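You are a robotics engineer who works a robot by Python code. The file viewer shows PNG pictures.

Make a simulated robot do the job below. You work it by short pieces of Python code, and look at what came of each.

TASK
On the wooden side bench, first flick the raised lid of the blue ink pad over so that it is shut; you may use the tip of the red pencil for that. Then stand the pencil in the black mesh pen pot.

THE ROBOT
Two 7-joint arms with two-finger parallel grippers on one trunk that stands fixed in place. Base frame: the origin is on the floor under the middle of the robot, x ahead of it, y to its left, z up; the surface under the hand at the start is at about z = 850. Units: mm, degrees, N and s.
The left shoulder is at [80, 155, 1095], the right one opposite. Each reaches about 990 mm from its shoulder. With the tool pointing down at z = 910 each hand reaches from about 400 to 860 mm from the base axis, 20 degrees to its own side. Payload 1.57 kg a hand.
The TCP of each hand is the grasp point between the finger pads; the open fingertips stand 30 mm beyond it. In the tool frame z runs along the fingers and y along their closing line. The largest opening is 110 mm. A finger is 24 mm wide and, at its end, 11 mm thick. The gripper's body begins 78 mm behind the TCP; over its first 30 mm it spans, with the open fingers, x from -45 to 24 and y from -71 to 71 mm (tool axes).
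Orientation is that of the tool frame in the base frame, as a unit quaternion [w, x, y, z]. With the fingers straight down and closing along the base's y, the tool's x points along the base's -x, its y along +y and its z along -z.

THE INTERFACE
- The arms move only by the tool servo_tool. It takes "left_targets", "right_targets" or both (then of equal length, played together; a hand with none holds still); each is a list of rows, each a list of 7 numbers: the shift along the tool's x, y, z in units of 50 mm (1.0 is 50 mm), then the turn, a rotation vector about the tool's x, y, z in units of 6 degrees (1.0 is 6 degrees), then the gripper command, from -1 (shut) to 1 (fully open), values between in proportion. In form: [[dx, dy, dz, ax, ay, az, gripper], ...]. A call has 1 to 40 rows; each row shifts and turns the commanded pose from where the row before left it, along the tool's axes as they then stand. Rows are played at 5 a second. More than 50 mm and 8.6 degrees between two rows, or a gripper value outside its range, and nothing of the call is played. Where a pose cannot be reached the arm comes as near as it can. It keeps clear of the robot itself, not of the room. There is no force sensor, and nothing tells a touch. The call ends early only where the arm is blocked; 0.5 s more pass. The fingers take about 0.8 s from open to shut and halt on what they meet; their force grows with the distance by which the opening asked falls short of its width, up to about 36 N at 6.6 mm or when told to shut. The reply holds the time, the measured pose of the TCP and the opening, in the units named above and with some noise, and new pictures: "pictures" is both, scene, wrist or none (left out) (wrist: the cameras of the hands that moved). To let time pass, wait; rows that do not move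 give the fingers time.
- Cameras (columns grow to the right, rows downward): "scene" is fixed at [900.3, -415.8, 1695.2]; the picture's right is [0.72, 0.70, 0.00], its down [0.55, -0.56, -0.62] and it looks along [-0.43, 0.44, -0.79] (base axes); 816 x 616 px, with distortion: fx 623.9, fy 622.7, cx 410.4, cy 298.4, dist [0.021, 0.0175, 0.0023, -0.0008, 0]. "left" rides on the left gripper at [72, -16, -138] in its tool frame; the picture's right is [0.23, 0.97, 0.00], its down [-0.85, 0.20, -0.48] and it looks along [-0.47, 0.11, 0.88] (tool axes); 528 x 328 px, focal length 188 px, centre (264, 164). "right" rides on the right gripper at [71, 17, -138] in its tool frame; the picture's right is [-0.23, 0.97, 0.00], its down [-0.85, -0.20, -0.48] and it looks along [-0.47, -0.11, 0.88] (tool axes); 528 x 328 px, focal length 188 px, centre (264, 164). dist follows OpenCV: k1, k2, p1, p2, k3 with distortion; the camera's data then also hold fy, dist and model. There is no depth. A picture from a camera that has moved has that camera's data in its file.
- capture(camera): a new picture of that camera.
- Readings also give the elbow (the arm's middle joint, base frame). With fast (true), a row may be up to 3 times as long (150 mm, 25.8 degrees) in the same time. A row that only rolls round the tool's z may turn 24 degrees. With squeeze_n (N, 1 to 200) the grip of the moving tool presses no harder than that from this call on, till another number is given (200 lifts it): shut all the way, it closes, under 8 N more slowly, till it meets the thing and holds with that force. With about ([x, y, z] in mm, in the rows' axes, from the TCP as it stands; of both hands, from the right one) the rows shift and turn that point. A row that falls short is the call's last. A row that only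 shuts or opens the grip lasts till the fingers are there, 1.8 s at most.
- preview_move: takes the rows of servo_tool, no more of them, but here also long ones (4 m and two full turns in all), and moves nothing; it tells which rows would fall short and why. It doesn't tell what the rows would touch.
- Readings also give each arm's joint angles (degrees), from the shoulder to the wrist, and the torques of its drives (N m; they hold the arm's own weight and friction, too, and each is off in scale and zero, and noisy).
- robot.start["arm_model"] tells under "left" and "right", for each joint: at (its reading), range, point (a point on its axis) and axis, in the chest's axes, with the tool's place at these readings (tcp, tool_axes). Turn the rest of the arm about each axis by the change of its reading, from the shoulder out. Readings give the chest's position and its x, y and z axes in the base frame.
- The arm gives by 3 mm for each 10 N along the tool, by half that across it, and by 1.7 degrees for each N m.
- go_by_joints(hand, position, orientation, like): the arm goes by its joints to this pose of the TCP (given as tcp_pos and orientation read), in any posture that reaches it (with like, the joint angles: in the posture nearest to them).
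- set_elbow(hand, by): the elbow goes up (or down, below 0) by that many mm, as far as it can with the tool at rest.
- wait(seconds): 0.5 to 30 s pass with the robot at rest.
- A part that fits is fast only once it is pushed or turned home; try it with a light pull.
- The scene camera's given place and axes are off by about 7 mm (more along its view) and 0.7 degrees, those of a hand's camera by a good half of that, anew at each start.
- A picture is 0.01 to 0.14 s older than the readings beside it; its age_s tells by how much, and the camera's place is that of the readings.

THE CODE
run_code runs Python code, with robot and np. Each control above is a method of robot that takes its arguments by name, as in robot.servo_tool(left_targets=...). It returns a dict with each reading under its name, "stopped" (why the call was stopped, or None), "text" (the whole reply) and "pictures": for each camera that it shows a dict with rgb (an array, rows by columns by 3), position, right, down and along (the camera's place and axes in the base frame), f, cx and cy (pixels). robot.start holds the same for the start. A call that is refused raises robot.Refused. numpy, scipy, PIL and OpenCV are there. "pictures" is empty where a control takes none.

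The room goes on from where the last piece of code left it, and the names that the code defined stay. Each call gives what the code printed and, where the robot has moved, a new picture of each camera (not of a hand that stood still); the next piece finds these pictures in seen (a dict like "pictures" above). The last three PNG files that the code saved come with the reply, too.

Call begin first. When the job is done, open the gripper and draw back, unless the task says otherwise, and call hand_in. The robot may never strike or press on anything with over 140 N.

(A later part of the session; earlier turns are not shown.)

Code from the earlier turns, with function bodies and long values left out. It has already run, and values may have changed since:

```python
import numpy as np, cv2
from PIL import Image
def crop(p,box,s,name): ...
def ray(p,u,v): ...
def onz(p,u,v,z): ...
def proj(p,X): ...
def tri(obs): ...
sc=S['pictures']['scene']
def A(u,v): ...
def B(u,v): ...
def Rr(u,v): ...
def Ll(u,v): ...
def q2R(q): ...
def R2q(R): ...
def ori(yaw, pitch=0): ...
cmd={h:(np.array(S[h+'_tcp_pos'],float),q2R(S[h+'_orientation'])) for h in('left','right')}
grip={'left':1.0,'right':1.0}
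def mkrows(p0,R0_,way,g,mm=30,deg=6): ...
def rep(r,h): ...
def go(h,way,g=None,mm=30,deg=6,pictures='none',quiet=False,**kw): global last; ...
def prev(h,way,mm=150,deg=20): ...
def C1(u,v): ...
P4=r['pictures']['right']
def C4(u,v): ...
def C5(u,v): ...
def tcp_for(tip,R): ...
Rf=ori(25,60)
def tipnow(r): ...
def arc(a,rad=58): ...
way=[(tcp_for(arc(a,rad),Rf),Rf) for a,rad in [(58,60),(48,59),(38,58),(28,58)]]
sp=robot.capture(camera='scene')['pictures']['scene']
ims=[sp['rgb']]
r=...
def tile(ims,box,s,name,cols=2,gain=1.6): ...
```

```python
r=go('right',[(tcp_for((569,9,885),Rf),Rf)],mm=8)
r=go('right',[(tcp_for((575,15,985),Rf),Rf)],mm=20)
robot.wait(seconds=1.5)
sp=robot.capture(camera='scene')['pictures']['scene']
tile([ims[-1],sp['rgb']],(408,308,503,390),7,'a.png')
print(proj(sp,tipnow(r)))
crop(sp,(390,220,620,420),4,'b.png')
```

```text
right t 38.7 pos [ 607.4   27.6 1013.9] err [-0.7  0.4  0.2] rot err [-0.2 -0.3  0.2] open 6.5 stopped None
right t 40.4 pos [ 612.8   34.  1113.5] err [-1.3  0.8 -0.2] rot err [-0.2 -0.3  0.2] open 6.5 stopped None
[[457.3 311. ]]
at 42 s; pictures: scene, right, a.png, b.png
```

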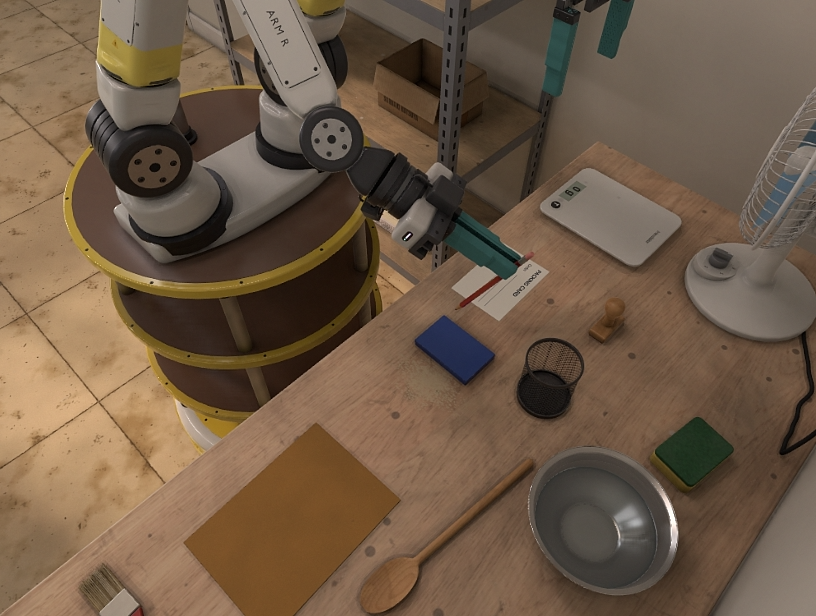

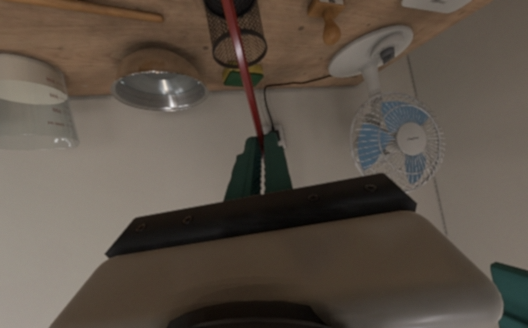

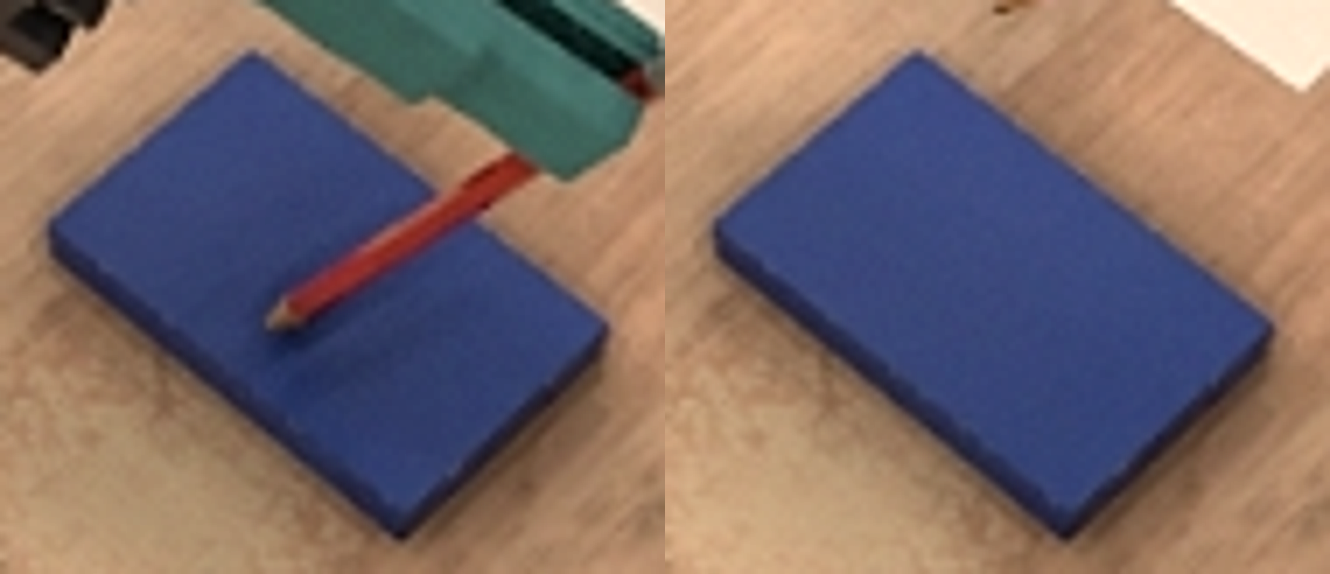

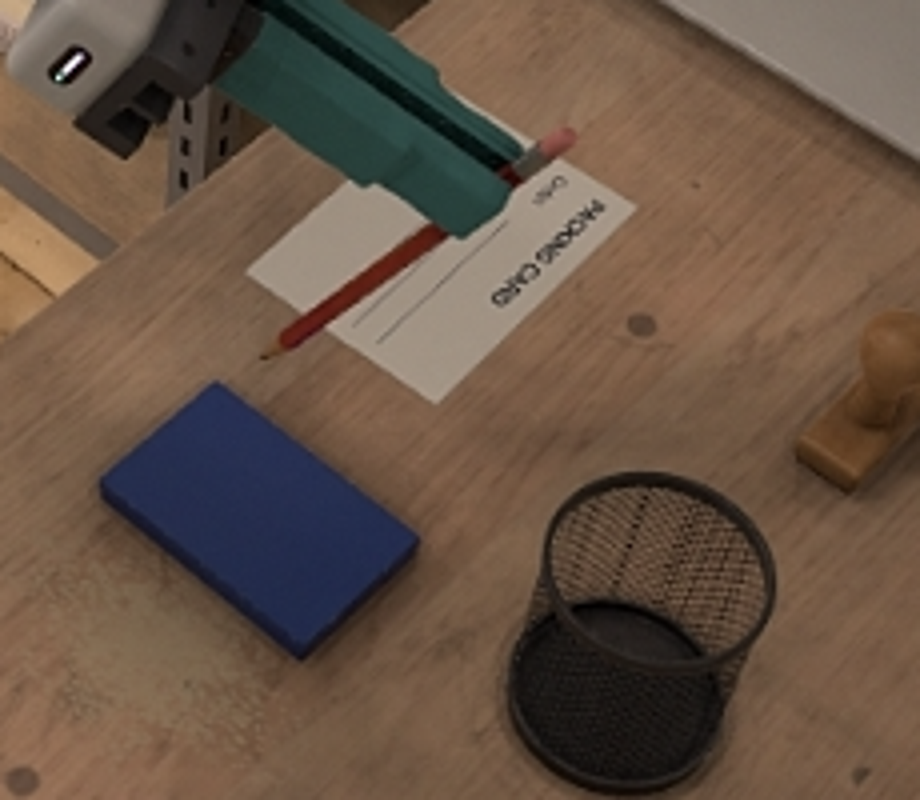

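```python
Rv=ori(60,58)
way=[(tcp_for((570,-90,960),Rv),Rv),(tcp_for((570,-90,885),Rv),Rv)]
prev('right',way)
r=go('right',way,mm=20,deg=4,pictures='both')
print(r['right_elbow'],r['right_joint angles'])
P6=r['pictures']['right']
uv=proj(P6,[(516,-3,866),(623,-4,866),(623,65,866),(516,66,866)]);print(uv)
tile([P6['rgb']],(160,0,340,90),7,'a.png',cols=1,gain=1.8)
```

```text
3 every row is in reach
right t 44.9 pos [ 591.7  -47.5 1012.1] err [-2.1  1.3  0. ] rot err [ 0.2 -0.4 -0.1] open 6.5 stopped None
[308.6, -86.8, 1410.6] [-34.6, 37.3, -54.5, 124.7, -82.3, -72.0, 35.4]
[[331.  -30.4]
 [240.   42.6]
 [272.7  64.1]
 [349.6  16.5]]
at 45 s; pictures: scene, right, a.png
```

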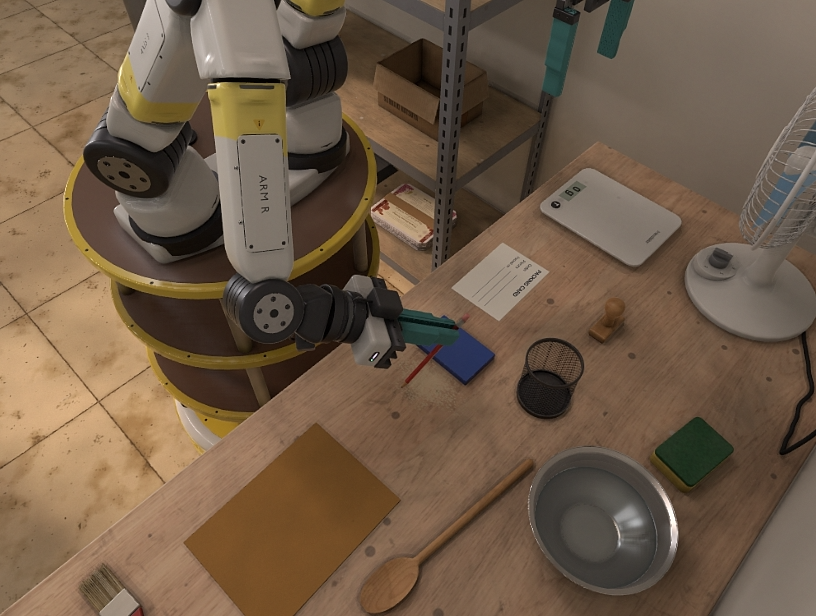

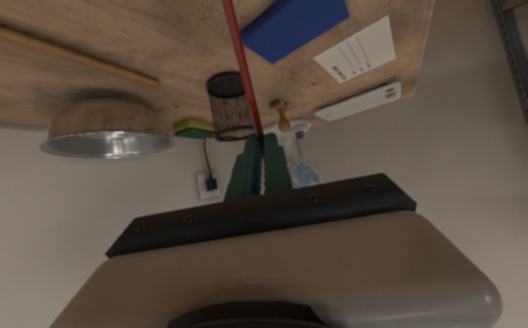

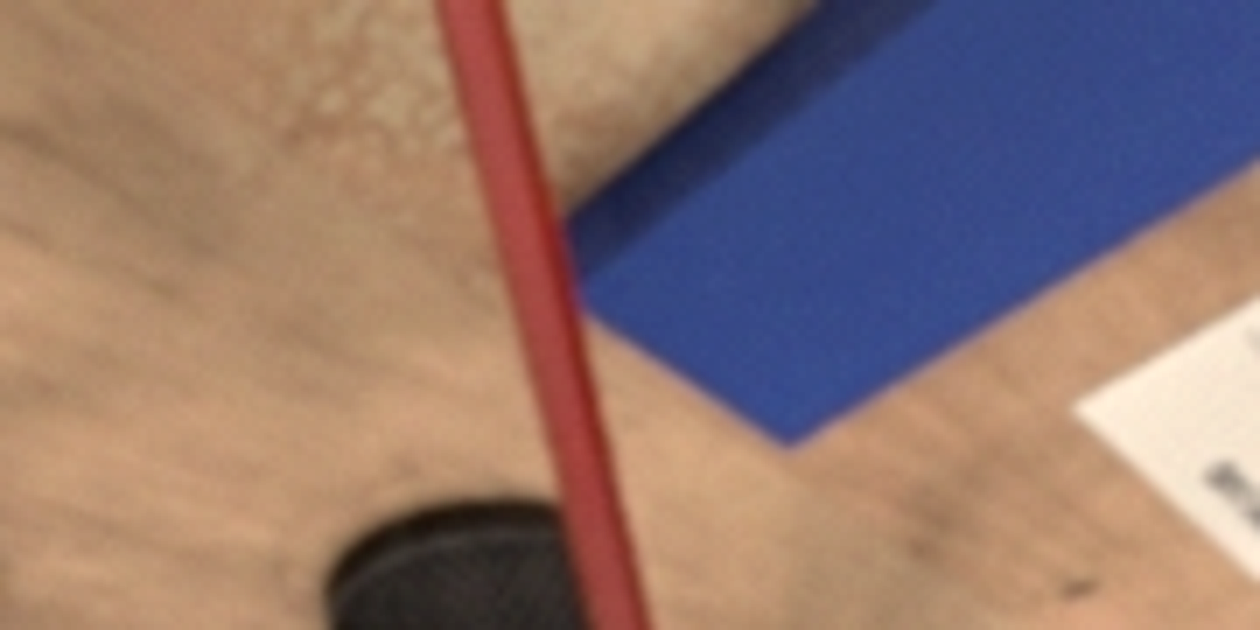

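```python
Rp=ori(25,73)
pd=Rp.apply([1,0,0]);print(pd.round(3).tolist())
POT=np.array([717.,67.])
way=[(tcp_for((590,-70,990),Rv),Rv),(tcp_for((700,55,985),Rp),Rp)]
prev('right',way+[(tcp_for((717,67,940),Rp),Rp),(tcp_for((720,68,856),Rp),Rp)])
r=go('right',way,mm=20,deg=4,pictures='both')
print(r['right_elbow'],r['right_joint angles'],tipnow(r))
def overlay(p,box,s,name,pts):
    im=np.array(Image.fromarray(p['rgb']).crop(box).resize(((box[2]-box[0])*s,(box[3]-box[1])*s),Image.BICUBIC))
    im=np.ascontiguousarray(np.clip(im*1.5,0,255).astype(np.uint8))
    for u,v in proj(p,pts): cv2.circle(im,(int((u+.5-box[0])*s),int((v+.5-box[1])*s)),2,(0,255,0),-1)
    Image.fromarray(im).save(name)
th=np.radians(np.arange(0,360,15))
def ring(c,z,rad): return np.c_[c[0]+rad*np.cos(th),c[1]+rad*np.sin(th),np.full_like(th,z)]
pts=np.vstack([ring(POT,940,40),ring(POT,853,38)])
overlay(P6,(190,55,280,155),7,'a.png',pts)
overlay(P4,(290,100,380,190),7,'b.png',pts)
overlay(r['pictures']['scene'],(500,260,640,430),5,'c.png',np.vstack([pts,tipnow(r)]))
```

```text
[-0.265, -0.124, -0.956]
5 every row is in reach
right t 48.6 pos [ 711.4   62.2 1120. ] err [-0.4  1.7 -0.1] rot err [-0.1  0.4  0.1] open 6.5 stopped None
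[229.9, 13.0, 1415.7] [-62.0, 39.3, -58.0, 118.8, -29.8, -43.9, 41.8] [698.7  56.3 985. ]
at 49 s; pictures: scene, right, a.png, b.png, c.png
```

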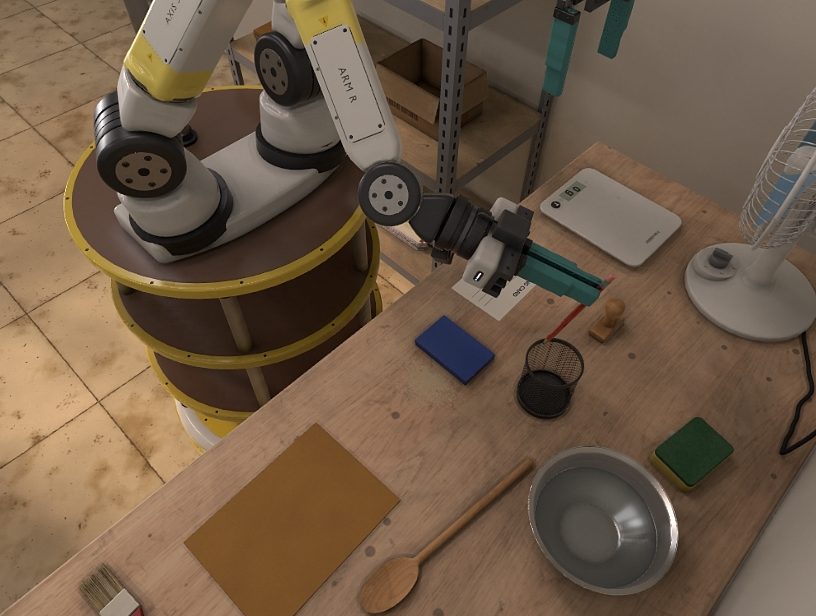

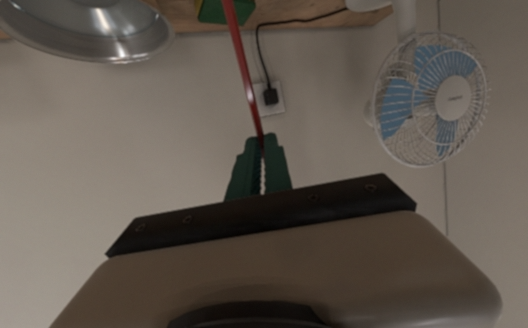

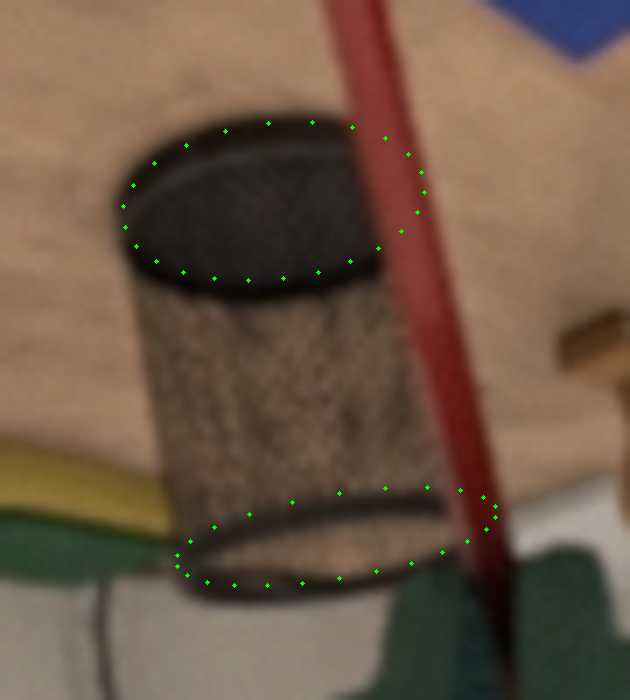

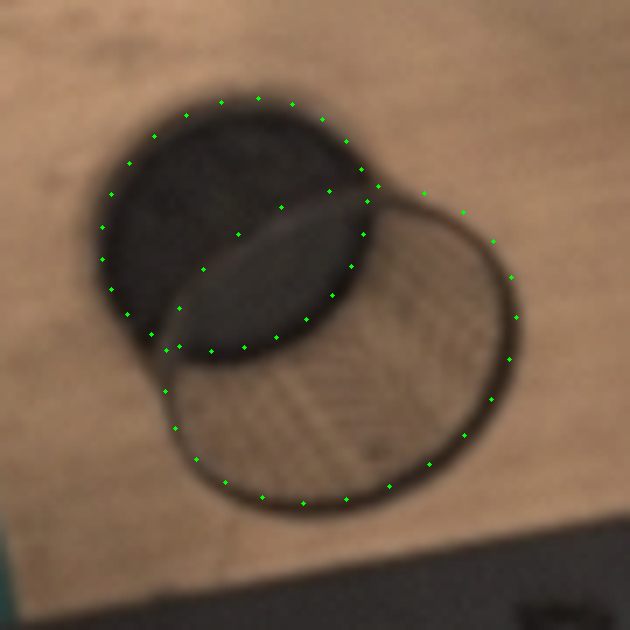

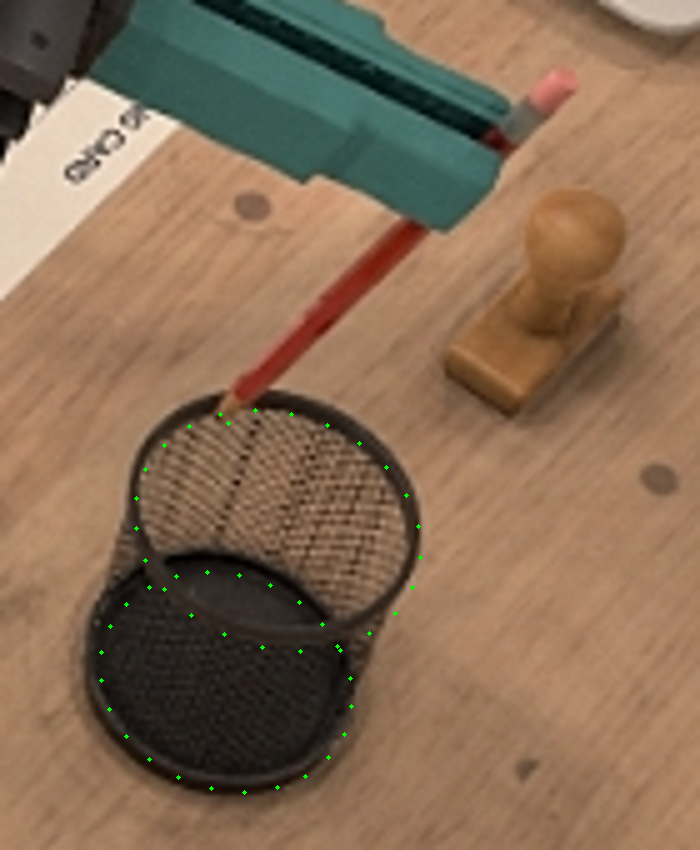

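```python
r=go('right',[(tcp_for((718,67,960),Rp),Rp),(tcp_for((718,67,875),Rp),Rp)],mm=12,pictures='both')
print(tipnow(r),r['right_joint torques'])
pts=np.vstack([ring((718,67),943,39),ring((718,67),853,38)])
crop(r['pictures']['scene'],(490,280,630,430),6,'a.png')
crop(r['pictures']['right'],(170,0,330,150),6,'b.png')
```

```text
right t 51.0 pos [ 728.6   71.8 1009.8] err [-1.2 -0.7 -0.3] rot err [-0.2  0.2  0. ] open 6.5 stopped None
[716.3  65.8 874.8] [-2.35, -22.09, -7.75, -4.82, 0.67, -0.91, -0.13]
at 51 s; pictures: scene, right, a.png, b.png
```

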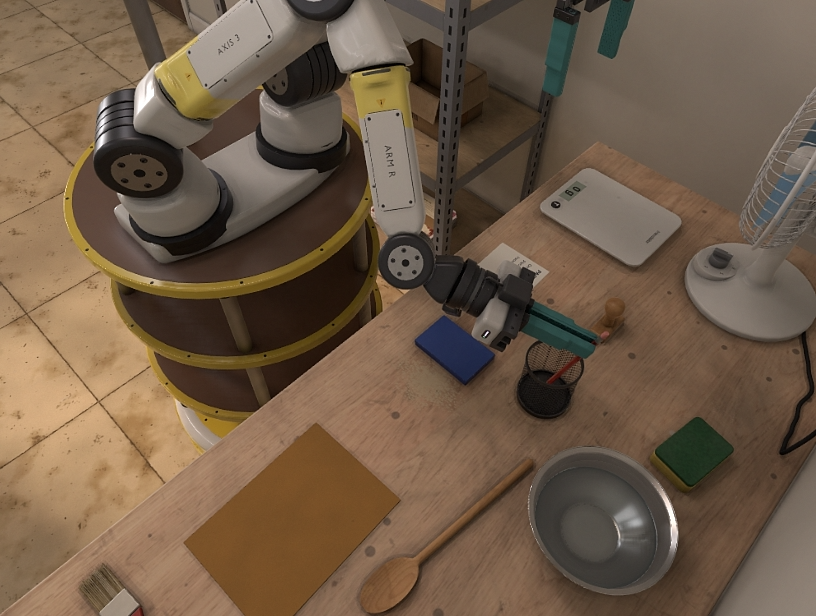

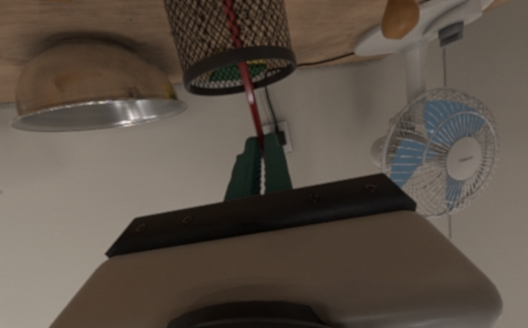

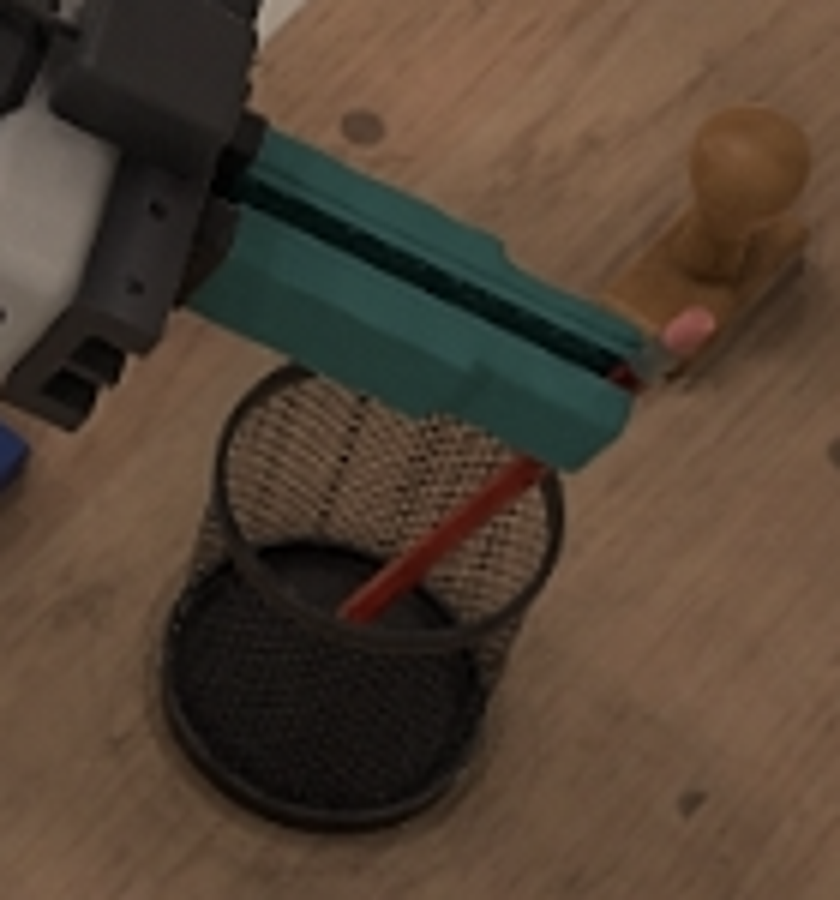

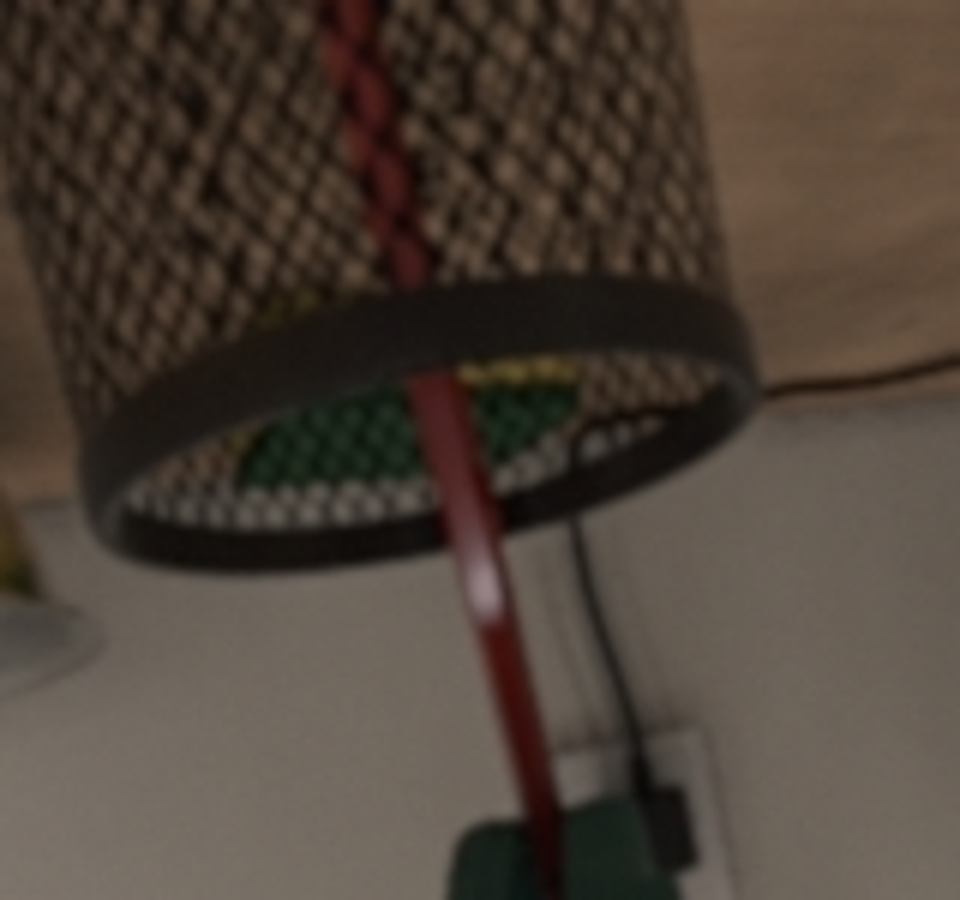

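```python
r=go('right',[(tcp_for((720,68,862),Rp),Rp)],mm=6);T0=r['right_joint torques'];print(tipnow(r),T0)
for z in [859.5,858,856.5,855,853.5]:
    r=go('right',[(tcp_for((720,68,z),Rp),Rp)]);T=r['right_joint torques'];print('  ',tipnow(r),T)
    if T[5]>-0.6: break
sp=robot.capture(camera='scene')['pictures']['scene']
crop(sp,(490,280,630,430),6,'a.png')
```

```text
right t 52.0 pos [730.3  73.2 996.3] err [-1.5 -0.3 -0.8] rot err [-0.2  0.3  0.1] open 6.5 stopped None
[717.8  67.2 861.3] [-2.31, -23.33, -7.97, -5.12, 0.66, -0.9, -0.12]
right t 52.5 pos [731.5  72.9 994.6] err [-0.3 -0.6  0. ] rot err [-0.1  0.3  0.1] open 6.5 stopped None
   [718.9  67.1 859.6] [-2.52, -23.11, -8.02, -4.98, 0.67, -0.95, -0.14]
right t 53.2 pos [732.2  73.4 993.5] err [ 0.4 -0.1  0.4] rot err [-0.1  0.2  0.1] open 6.5 stopped None
   [719.8  67.6 858.5] [-2.5, -22.83, -8.39, -5.09, 0.61, -0.89, -0.07]
right t 53.6 pos [730.8  72.9 992.4] err [-1.  -0.6  0.8] rot err [-0.1  0.3  0.1] open 6.5 stopped None
   [718.2  67.1 857.4] [-2.55, -22.87, -8.18, -5.04, 0.69, -0.91, -0.12]
right t 54.1 pos [730.7  73.5 990.8] err [-1.1 -0.   0.7] rot err [-0.1  0.2  0.1] open 6.5 stopped None
   [718.3  67.7 855.8] [-2.27, -22.73, -8.22, -5.12, 0.69, -0.95, -0.12]
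right t 54.6 pos [731.5  74.5 989.6] err [-0.3  1.   1. ] rot err [-0.1  0.3  0.1] open 6.5 stopped None
   [718.9  68.7 854.6] [-2.66, -23.57, -8.21, -4.68, 0.52, -0.72, -0.07]
at 55 s; pictures: scene, right, a.png
```

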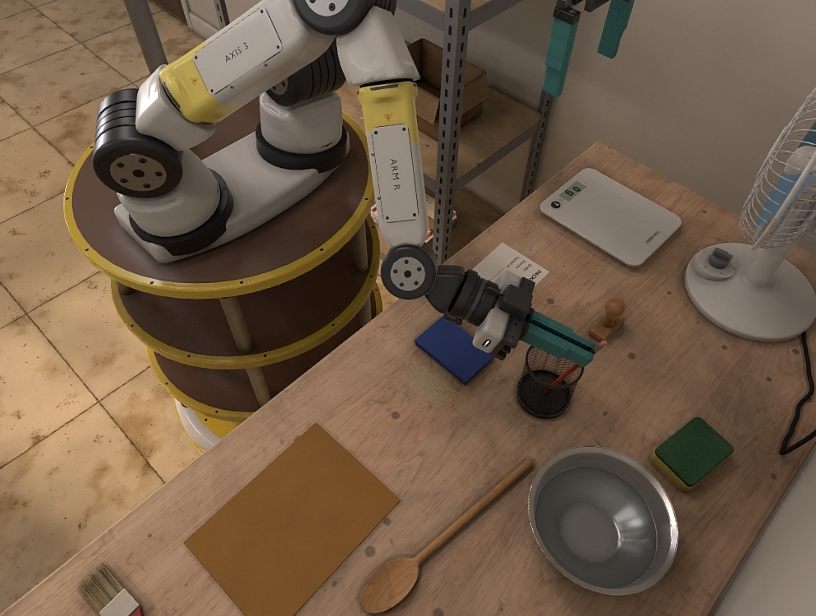

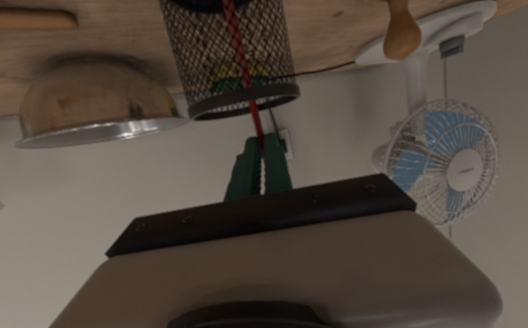

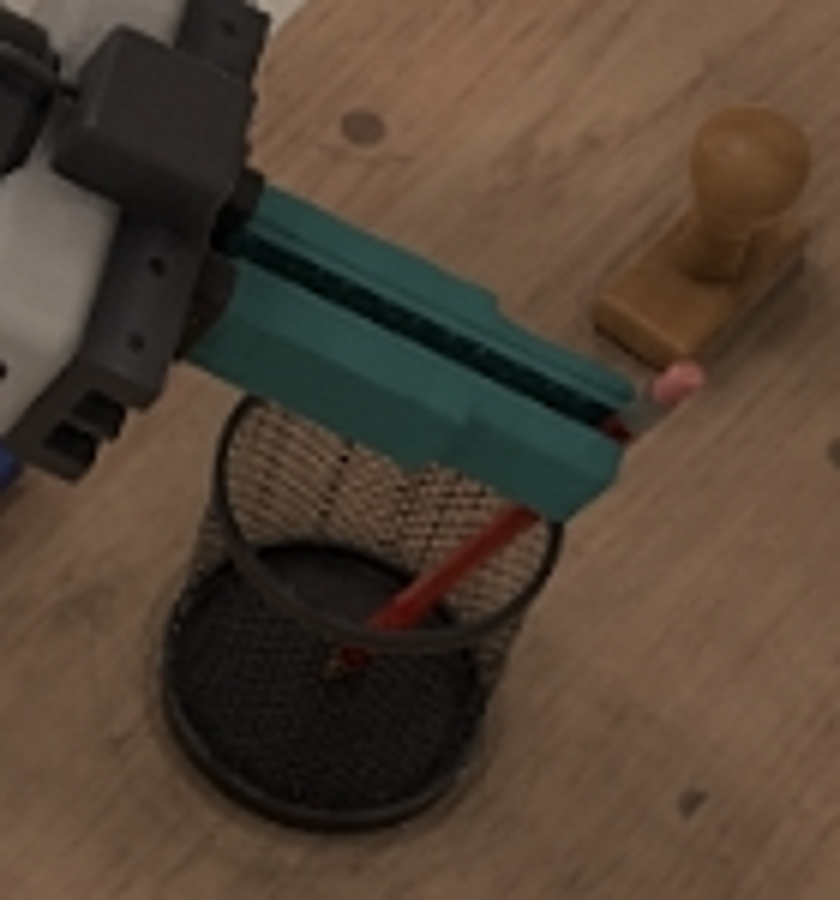

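```python
r=robot.servo_tool(right_targets=[[0,0,0,0,0,0,-0.75],[0,0,0,0,0,0,-0.75],[0,0,0,0,0,0,-0.3]],pictures='none');grip['right']=-0.3
r=robot.wait(seconds=1.5);rep(r,'right')
sp=robot.capture(camera='scene')['pictures']['scene']
crop(sp,(490,280,630,430),6,'a.png')
```

```text
right t 57.7 pos [731.4  74.4 989.4] err [-0.4  0.9  0.8] rot err [0.1 0.  0.1] open 38.5 stopped None
at 58 s; pictures: scene, right, a.png
```

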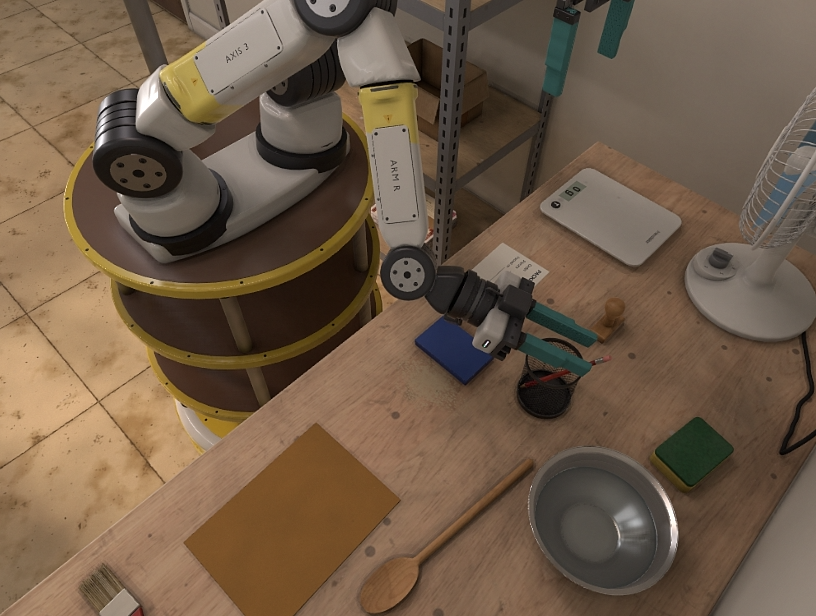

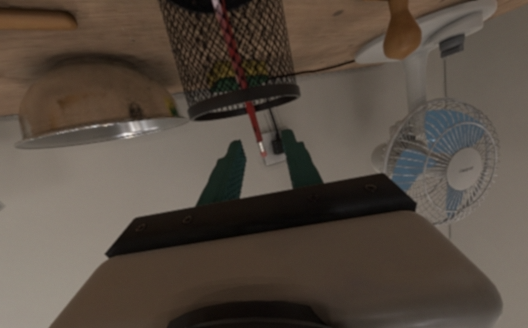

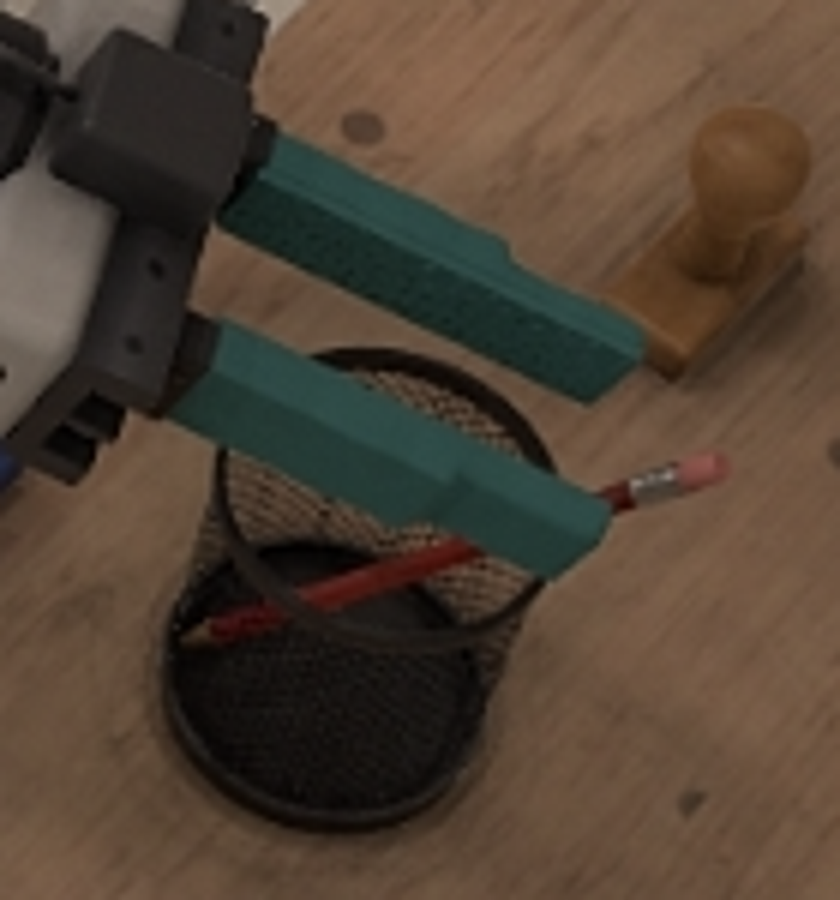

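```python
p0=cmd['right'][0].copy()
r=go('right',[(p0+Rp.apply([0,0,-50])+[0,0,10],Rp)],mm=12)
way=[(p0+Rp.apply([0,0,-60])+[0,0,90],Rp),((600,-60,1150),ori(10,20)),((520,-160,1200),ori(0,0))]
prev('right',way)
r=go('right',way,g=1.0,mm=20,deg=5)
r=robot.wait(seconds=3)
sp=robot.capture(camera='scene')['pictures']['scene']
Lp=robot.capture(camera='left')['pictures']['left']
tile([sc['rgb'],sp['rgb']],(400,230,640,430),3,'a.png',gain=1.3)
d=np.abs(cv2.GaussianBlur(sp['rgb'],(5,5),0).astype(int)-cv2.GaussianBlur(sc['rgb'],(5,5),0).astype(int)).max(2)
Image.fromarray(np.clip(d*5,0,255).astype(np.uint8)).save('b.png')
```

```text
right t 59.1 pos [ 685.8   55.2 1012.7] err [-2.7  1.9 -0.5] rot err [0.1 0.  0.1] open 38.5 stopped None
6 every row is in reach
right t 65.0 pos [ 518.  -159.8 1200.1] err [-2.   0.2  0.1] rot err [ 0.1 -0.2  0.2] open 110.1 stopped None
at 68 s; pictures: scene, right, a.png, b.png
```

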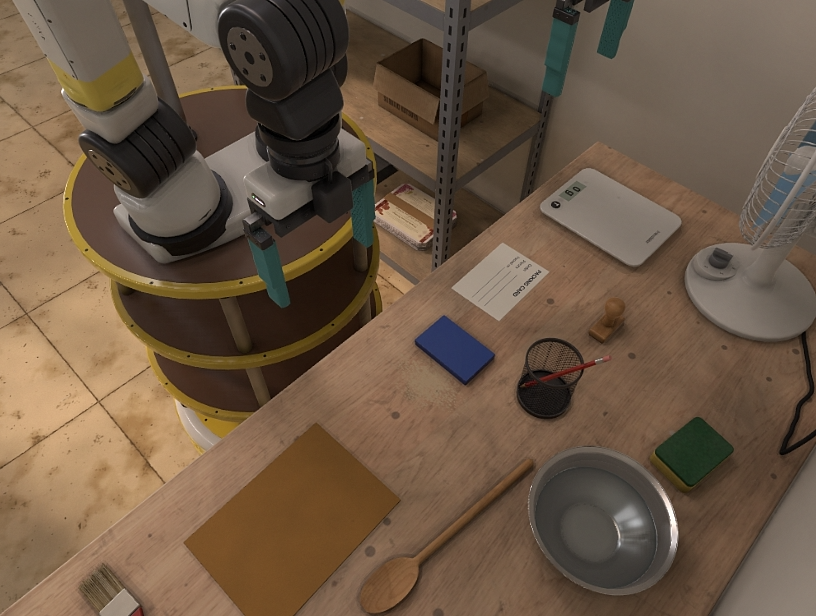

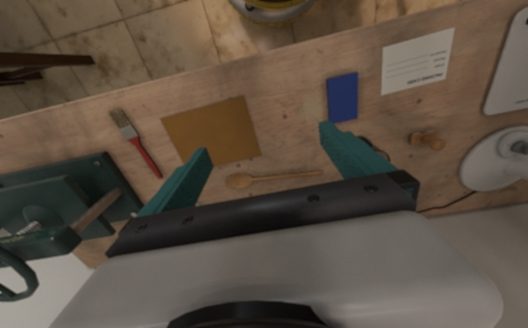

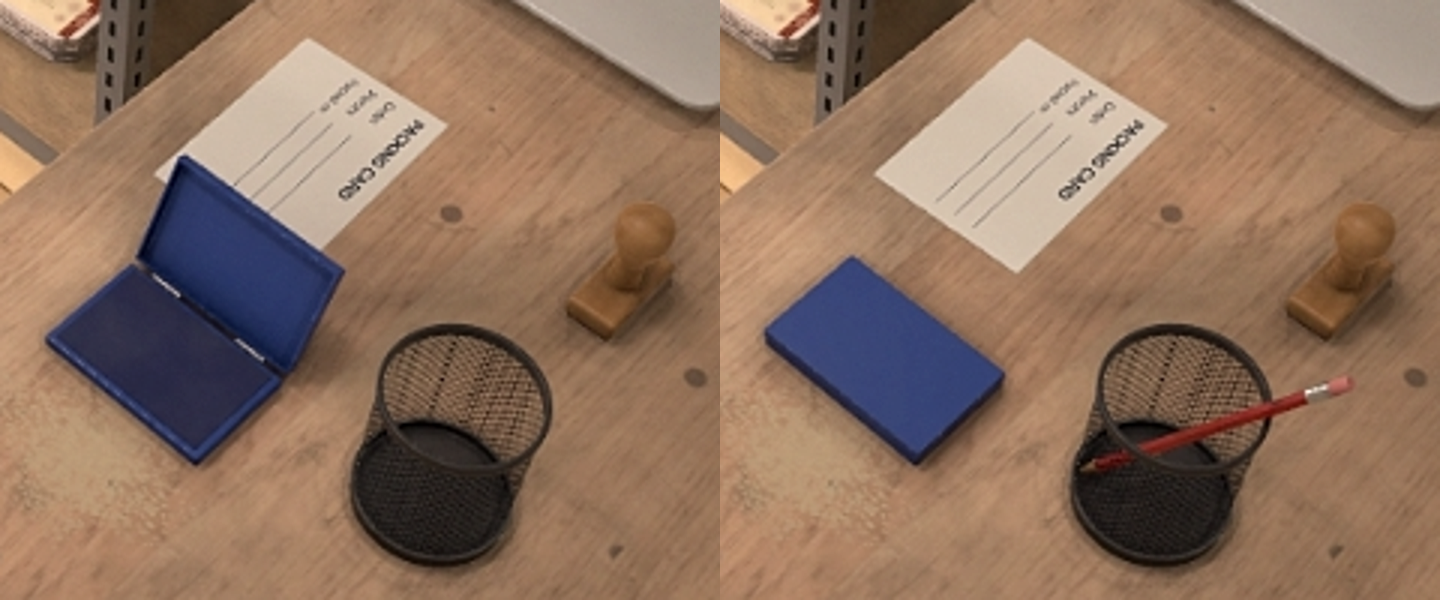

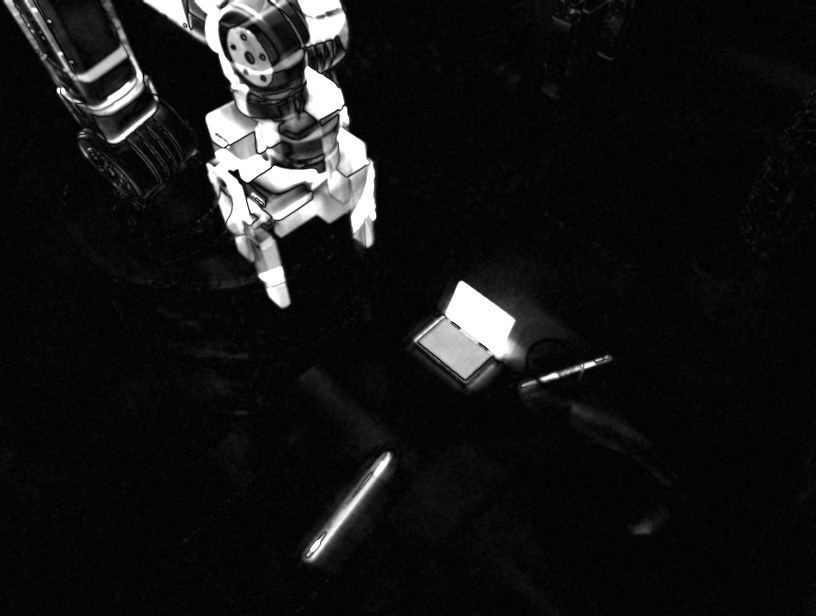

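Request:
hand_in()

```text
Handed in.
```

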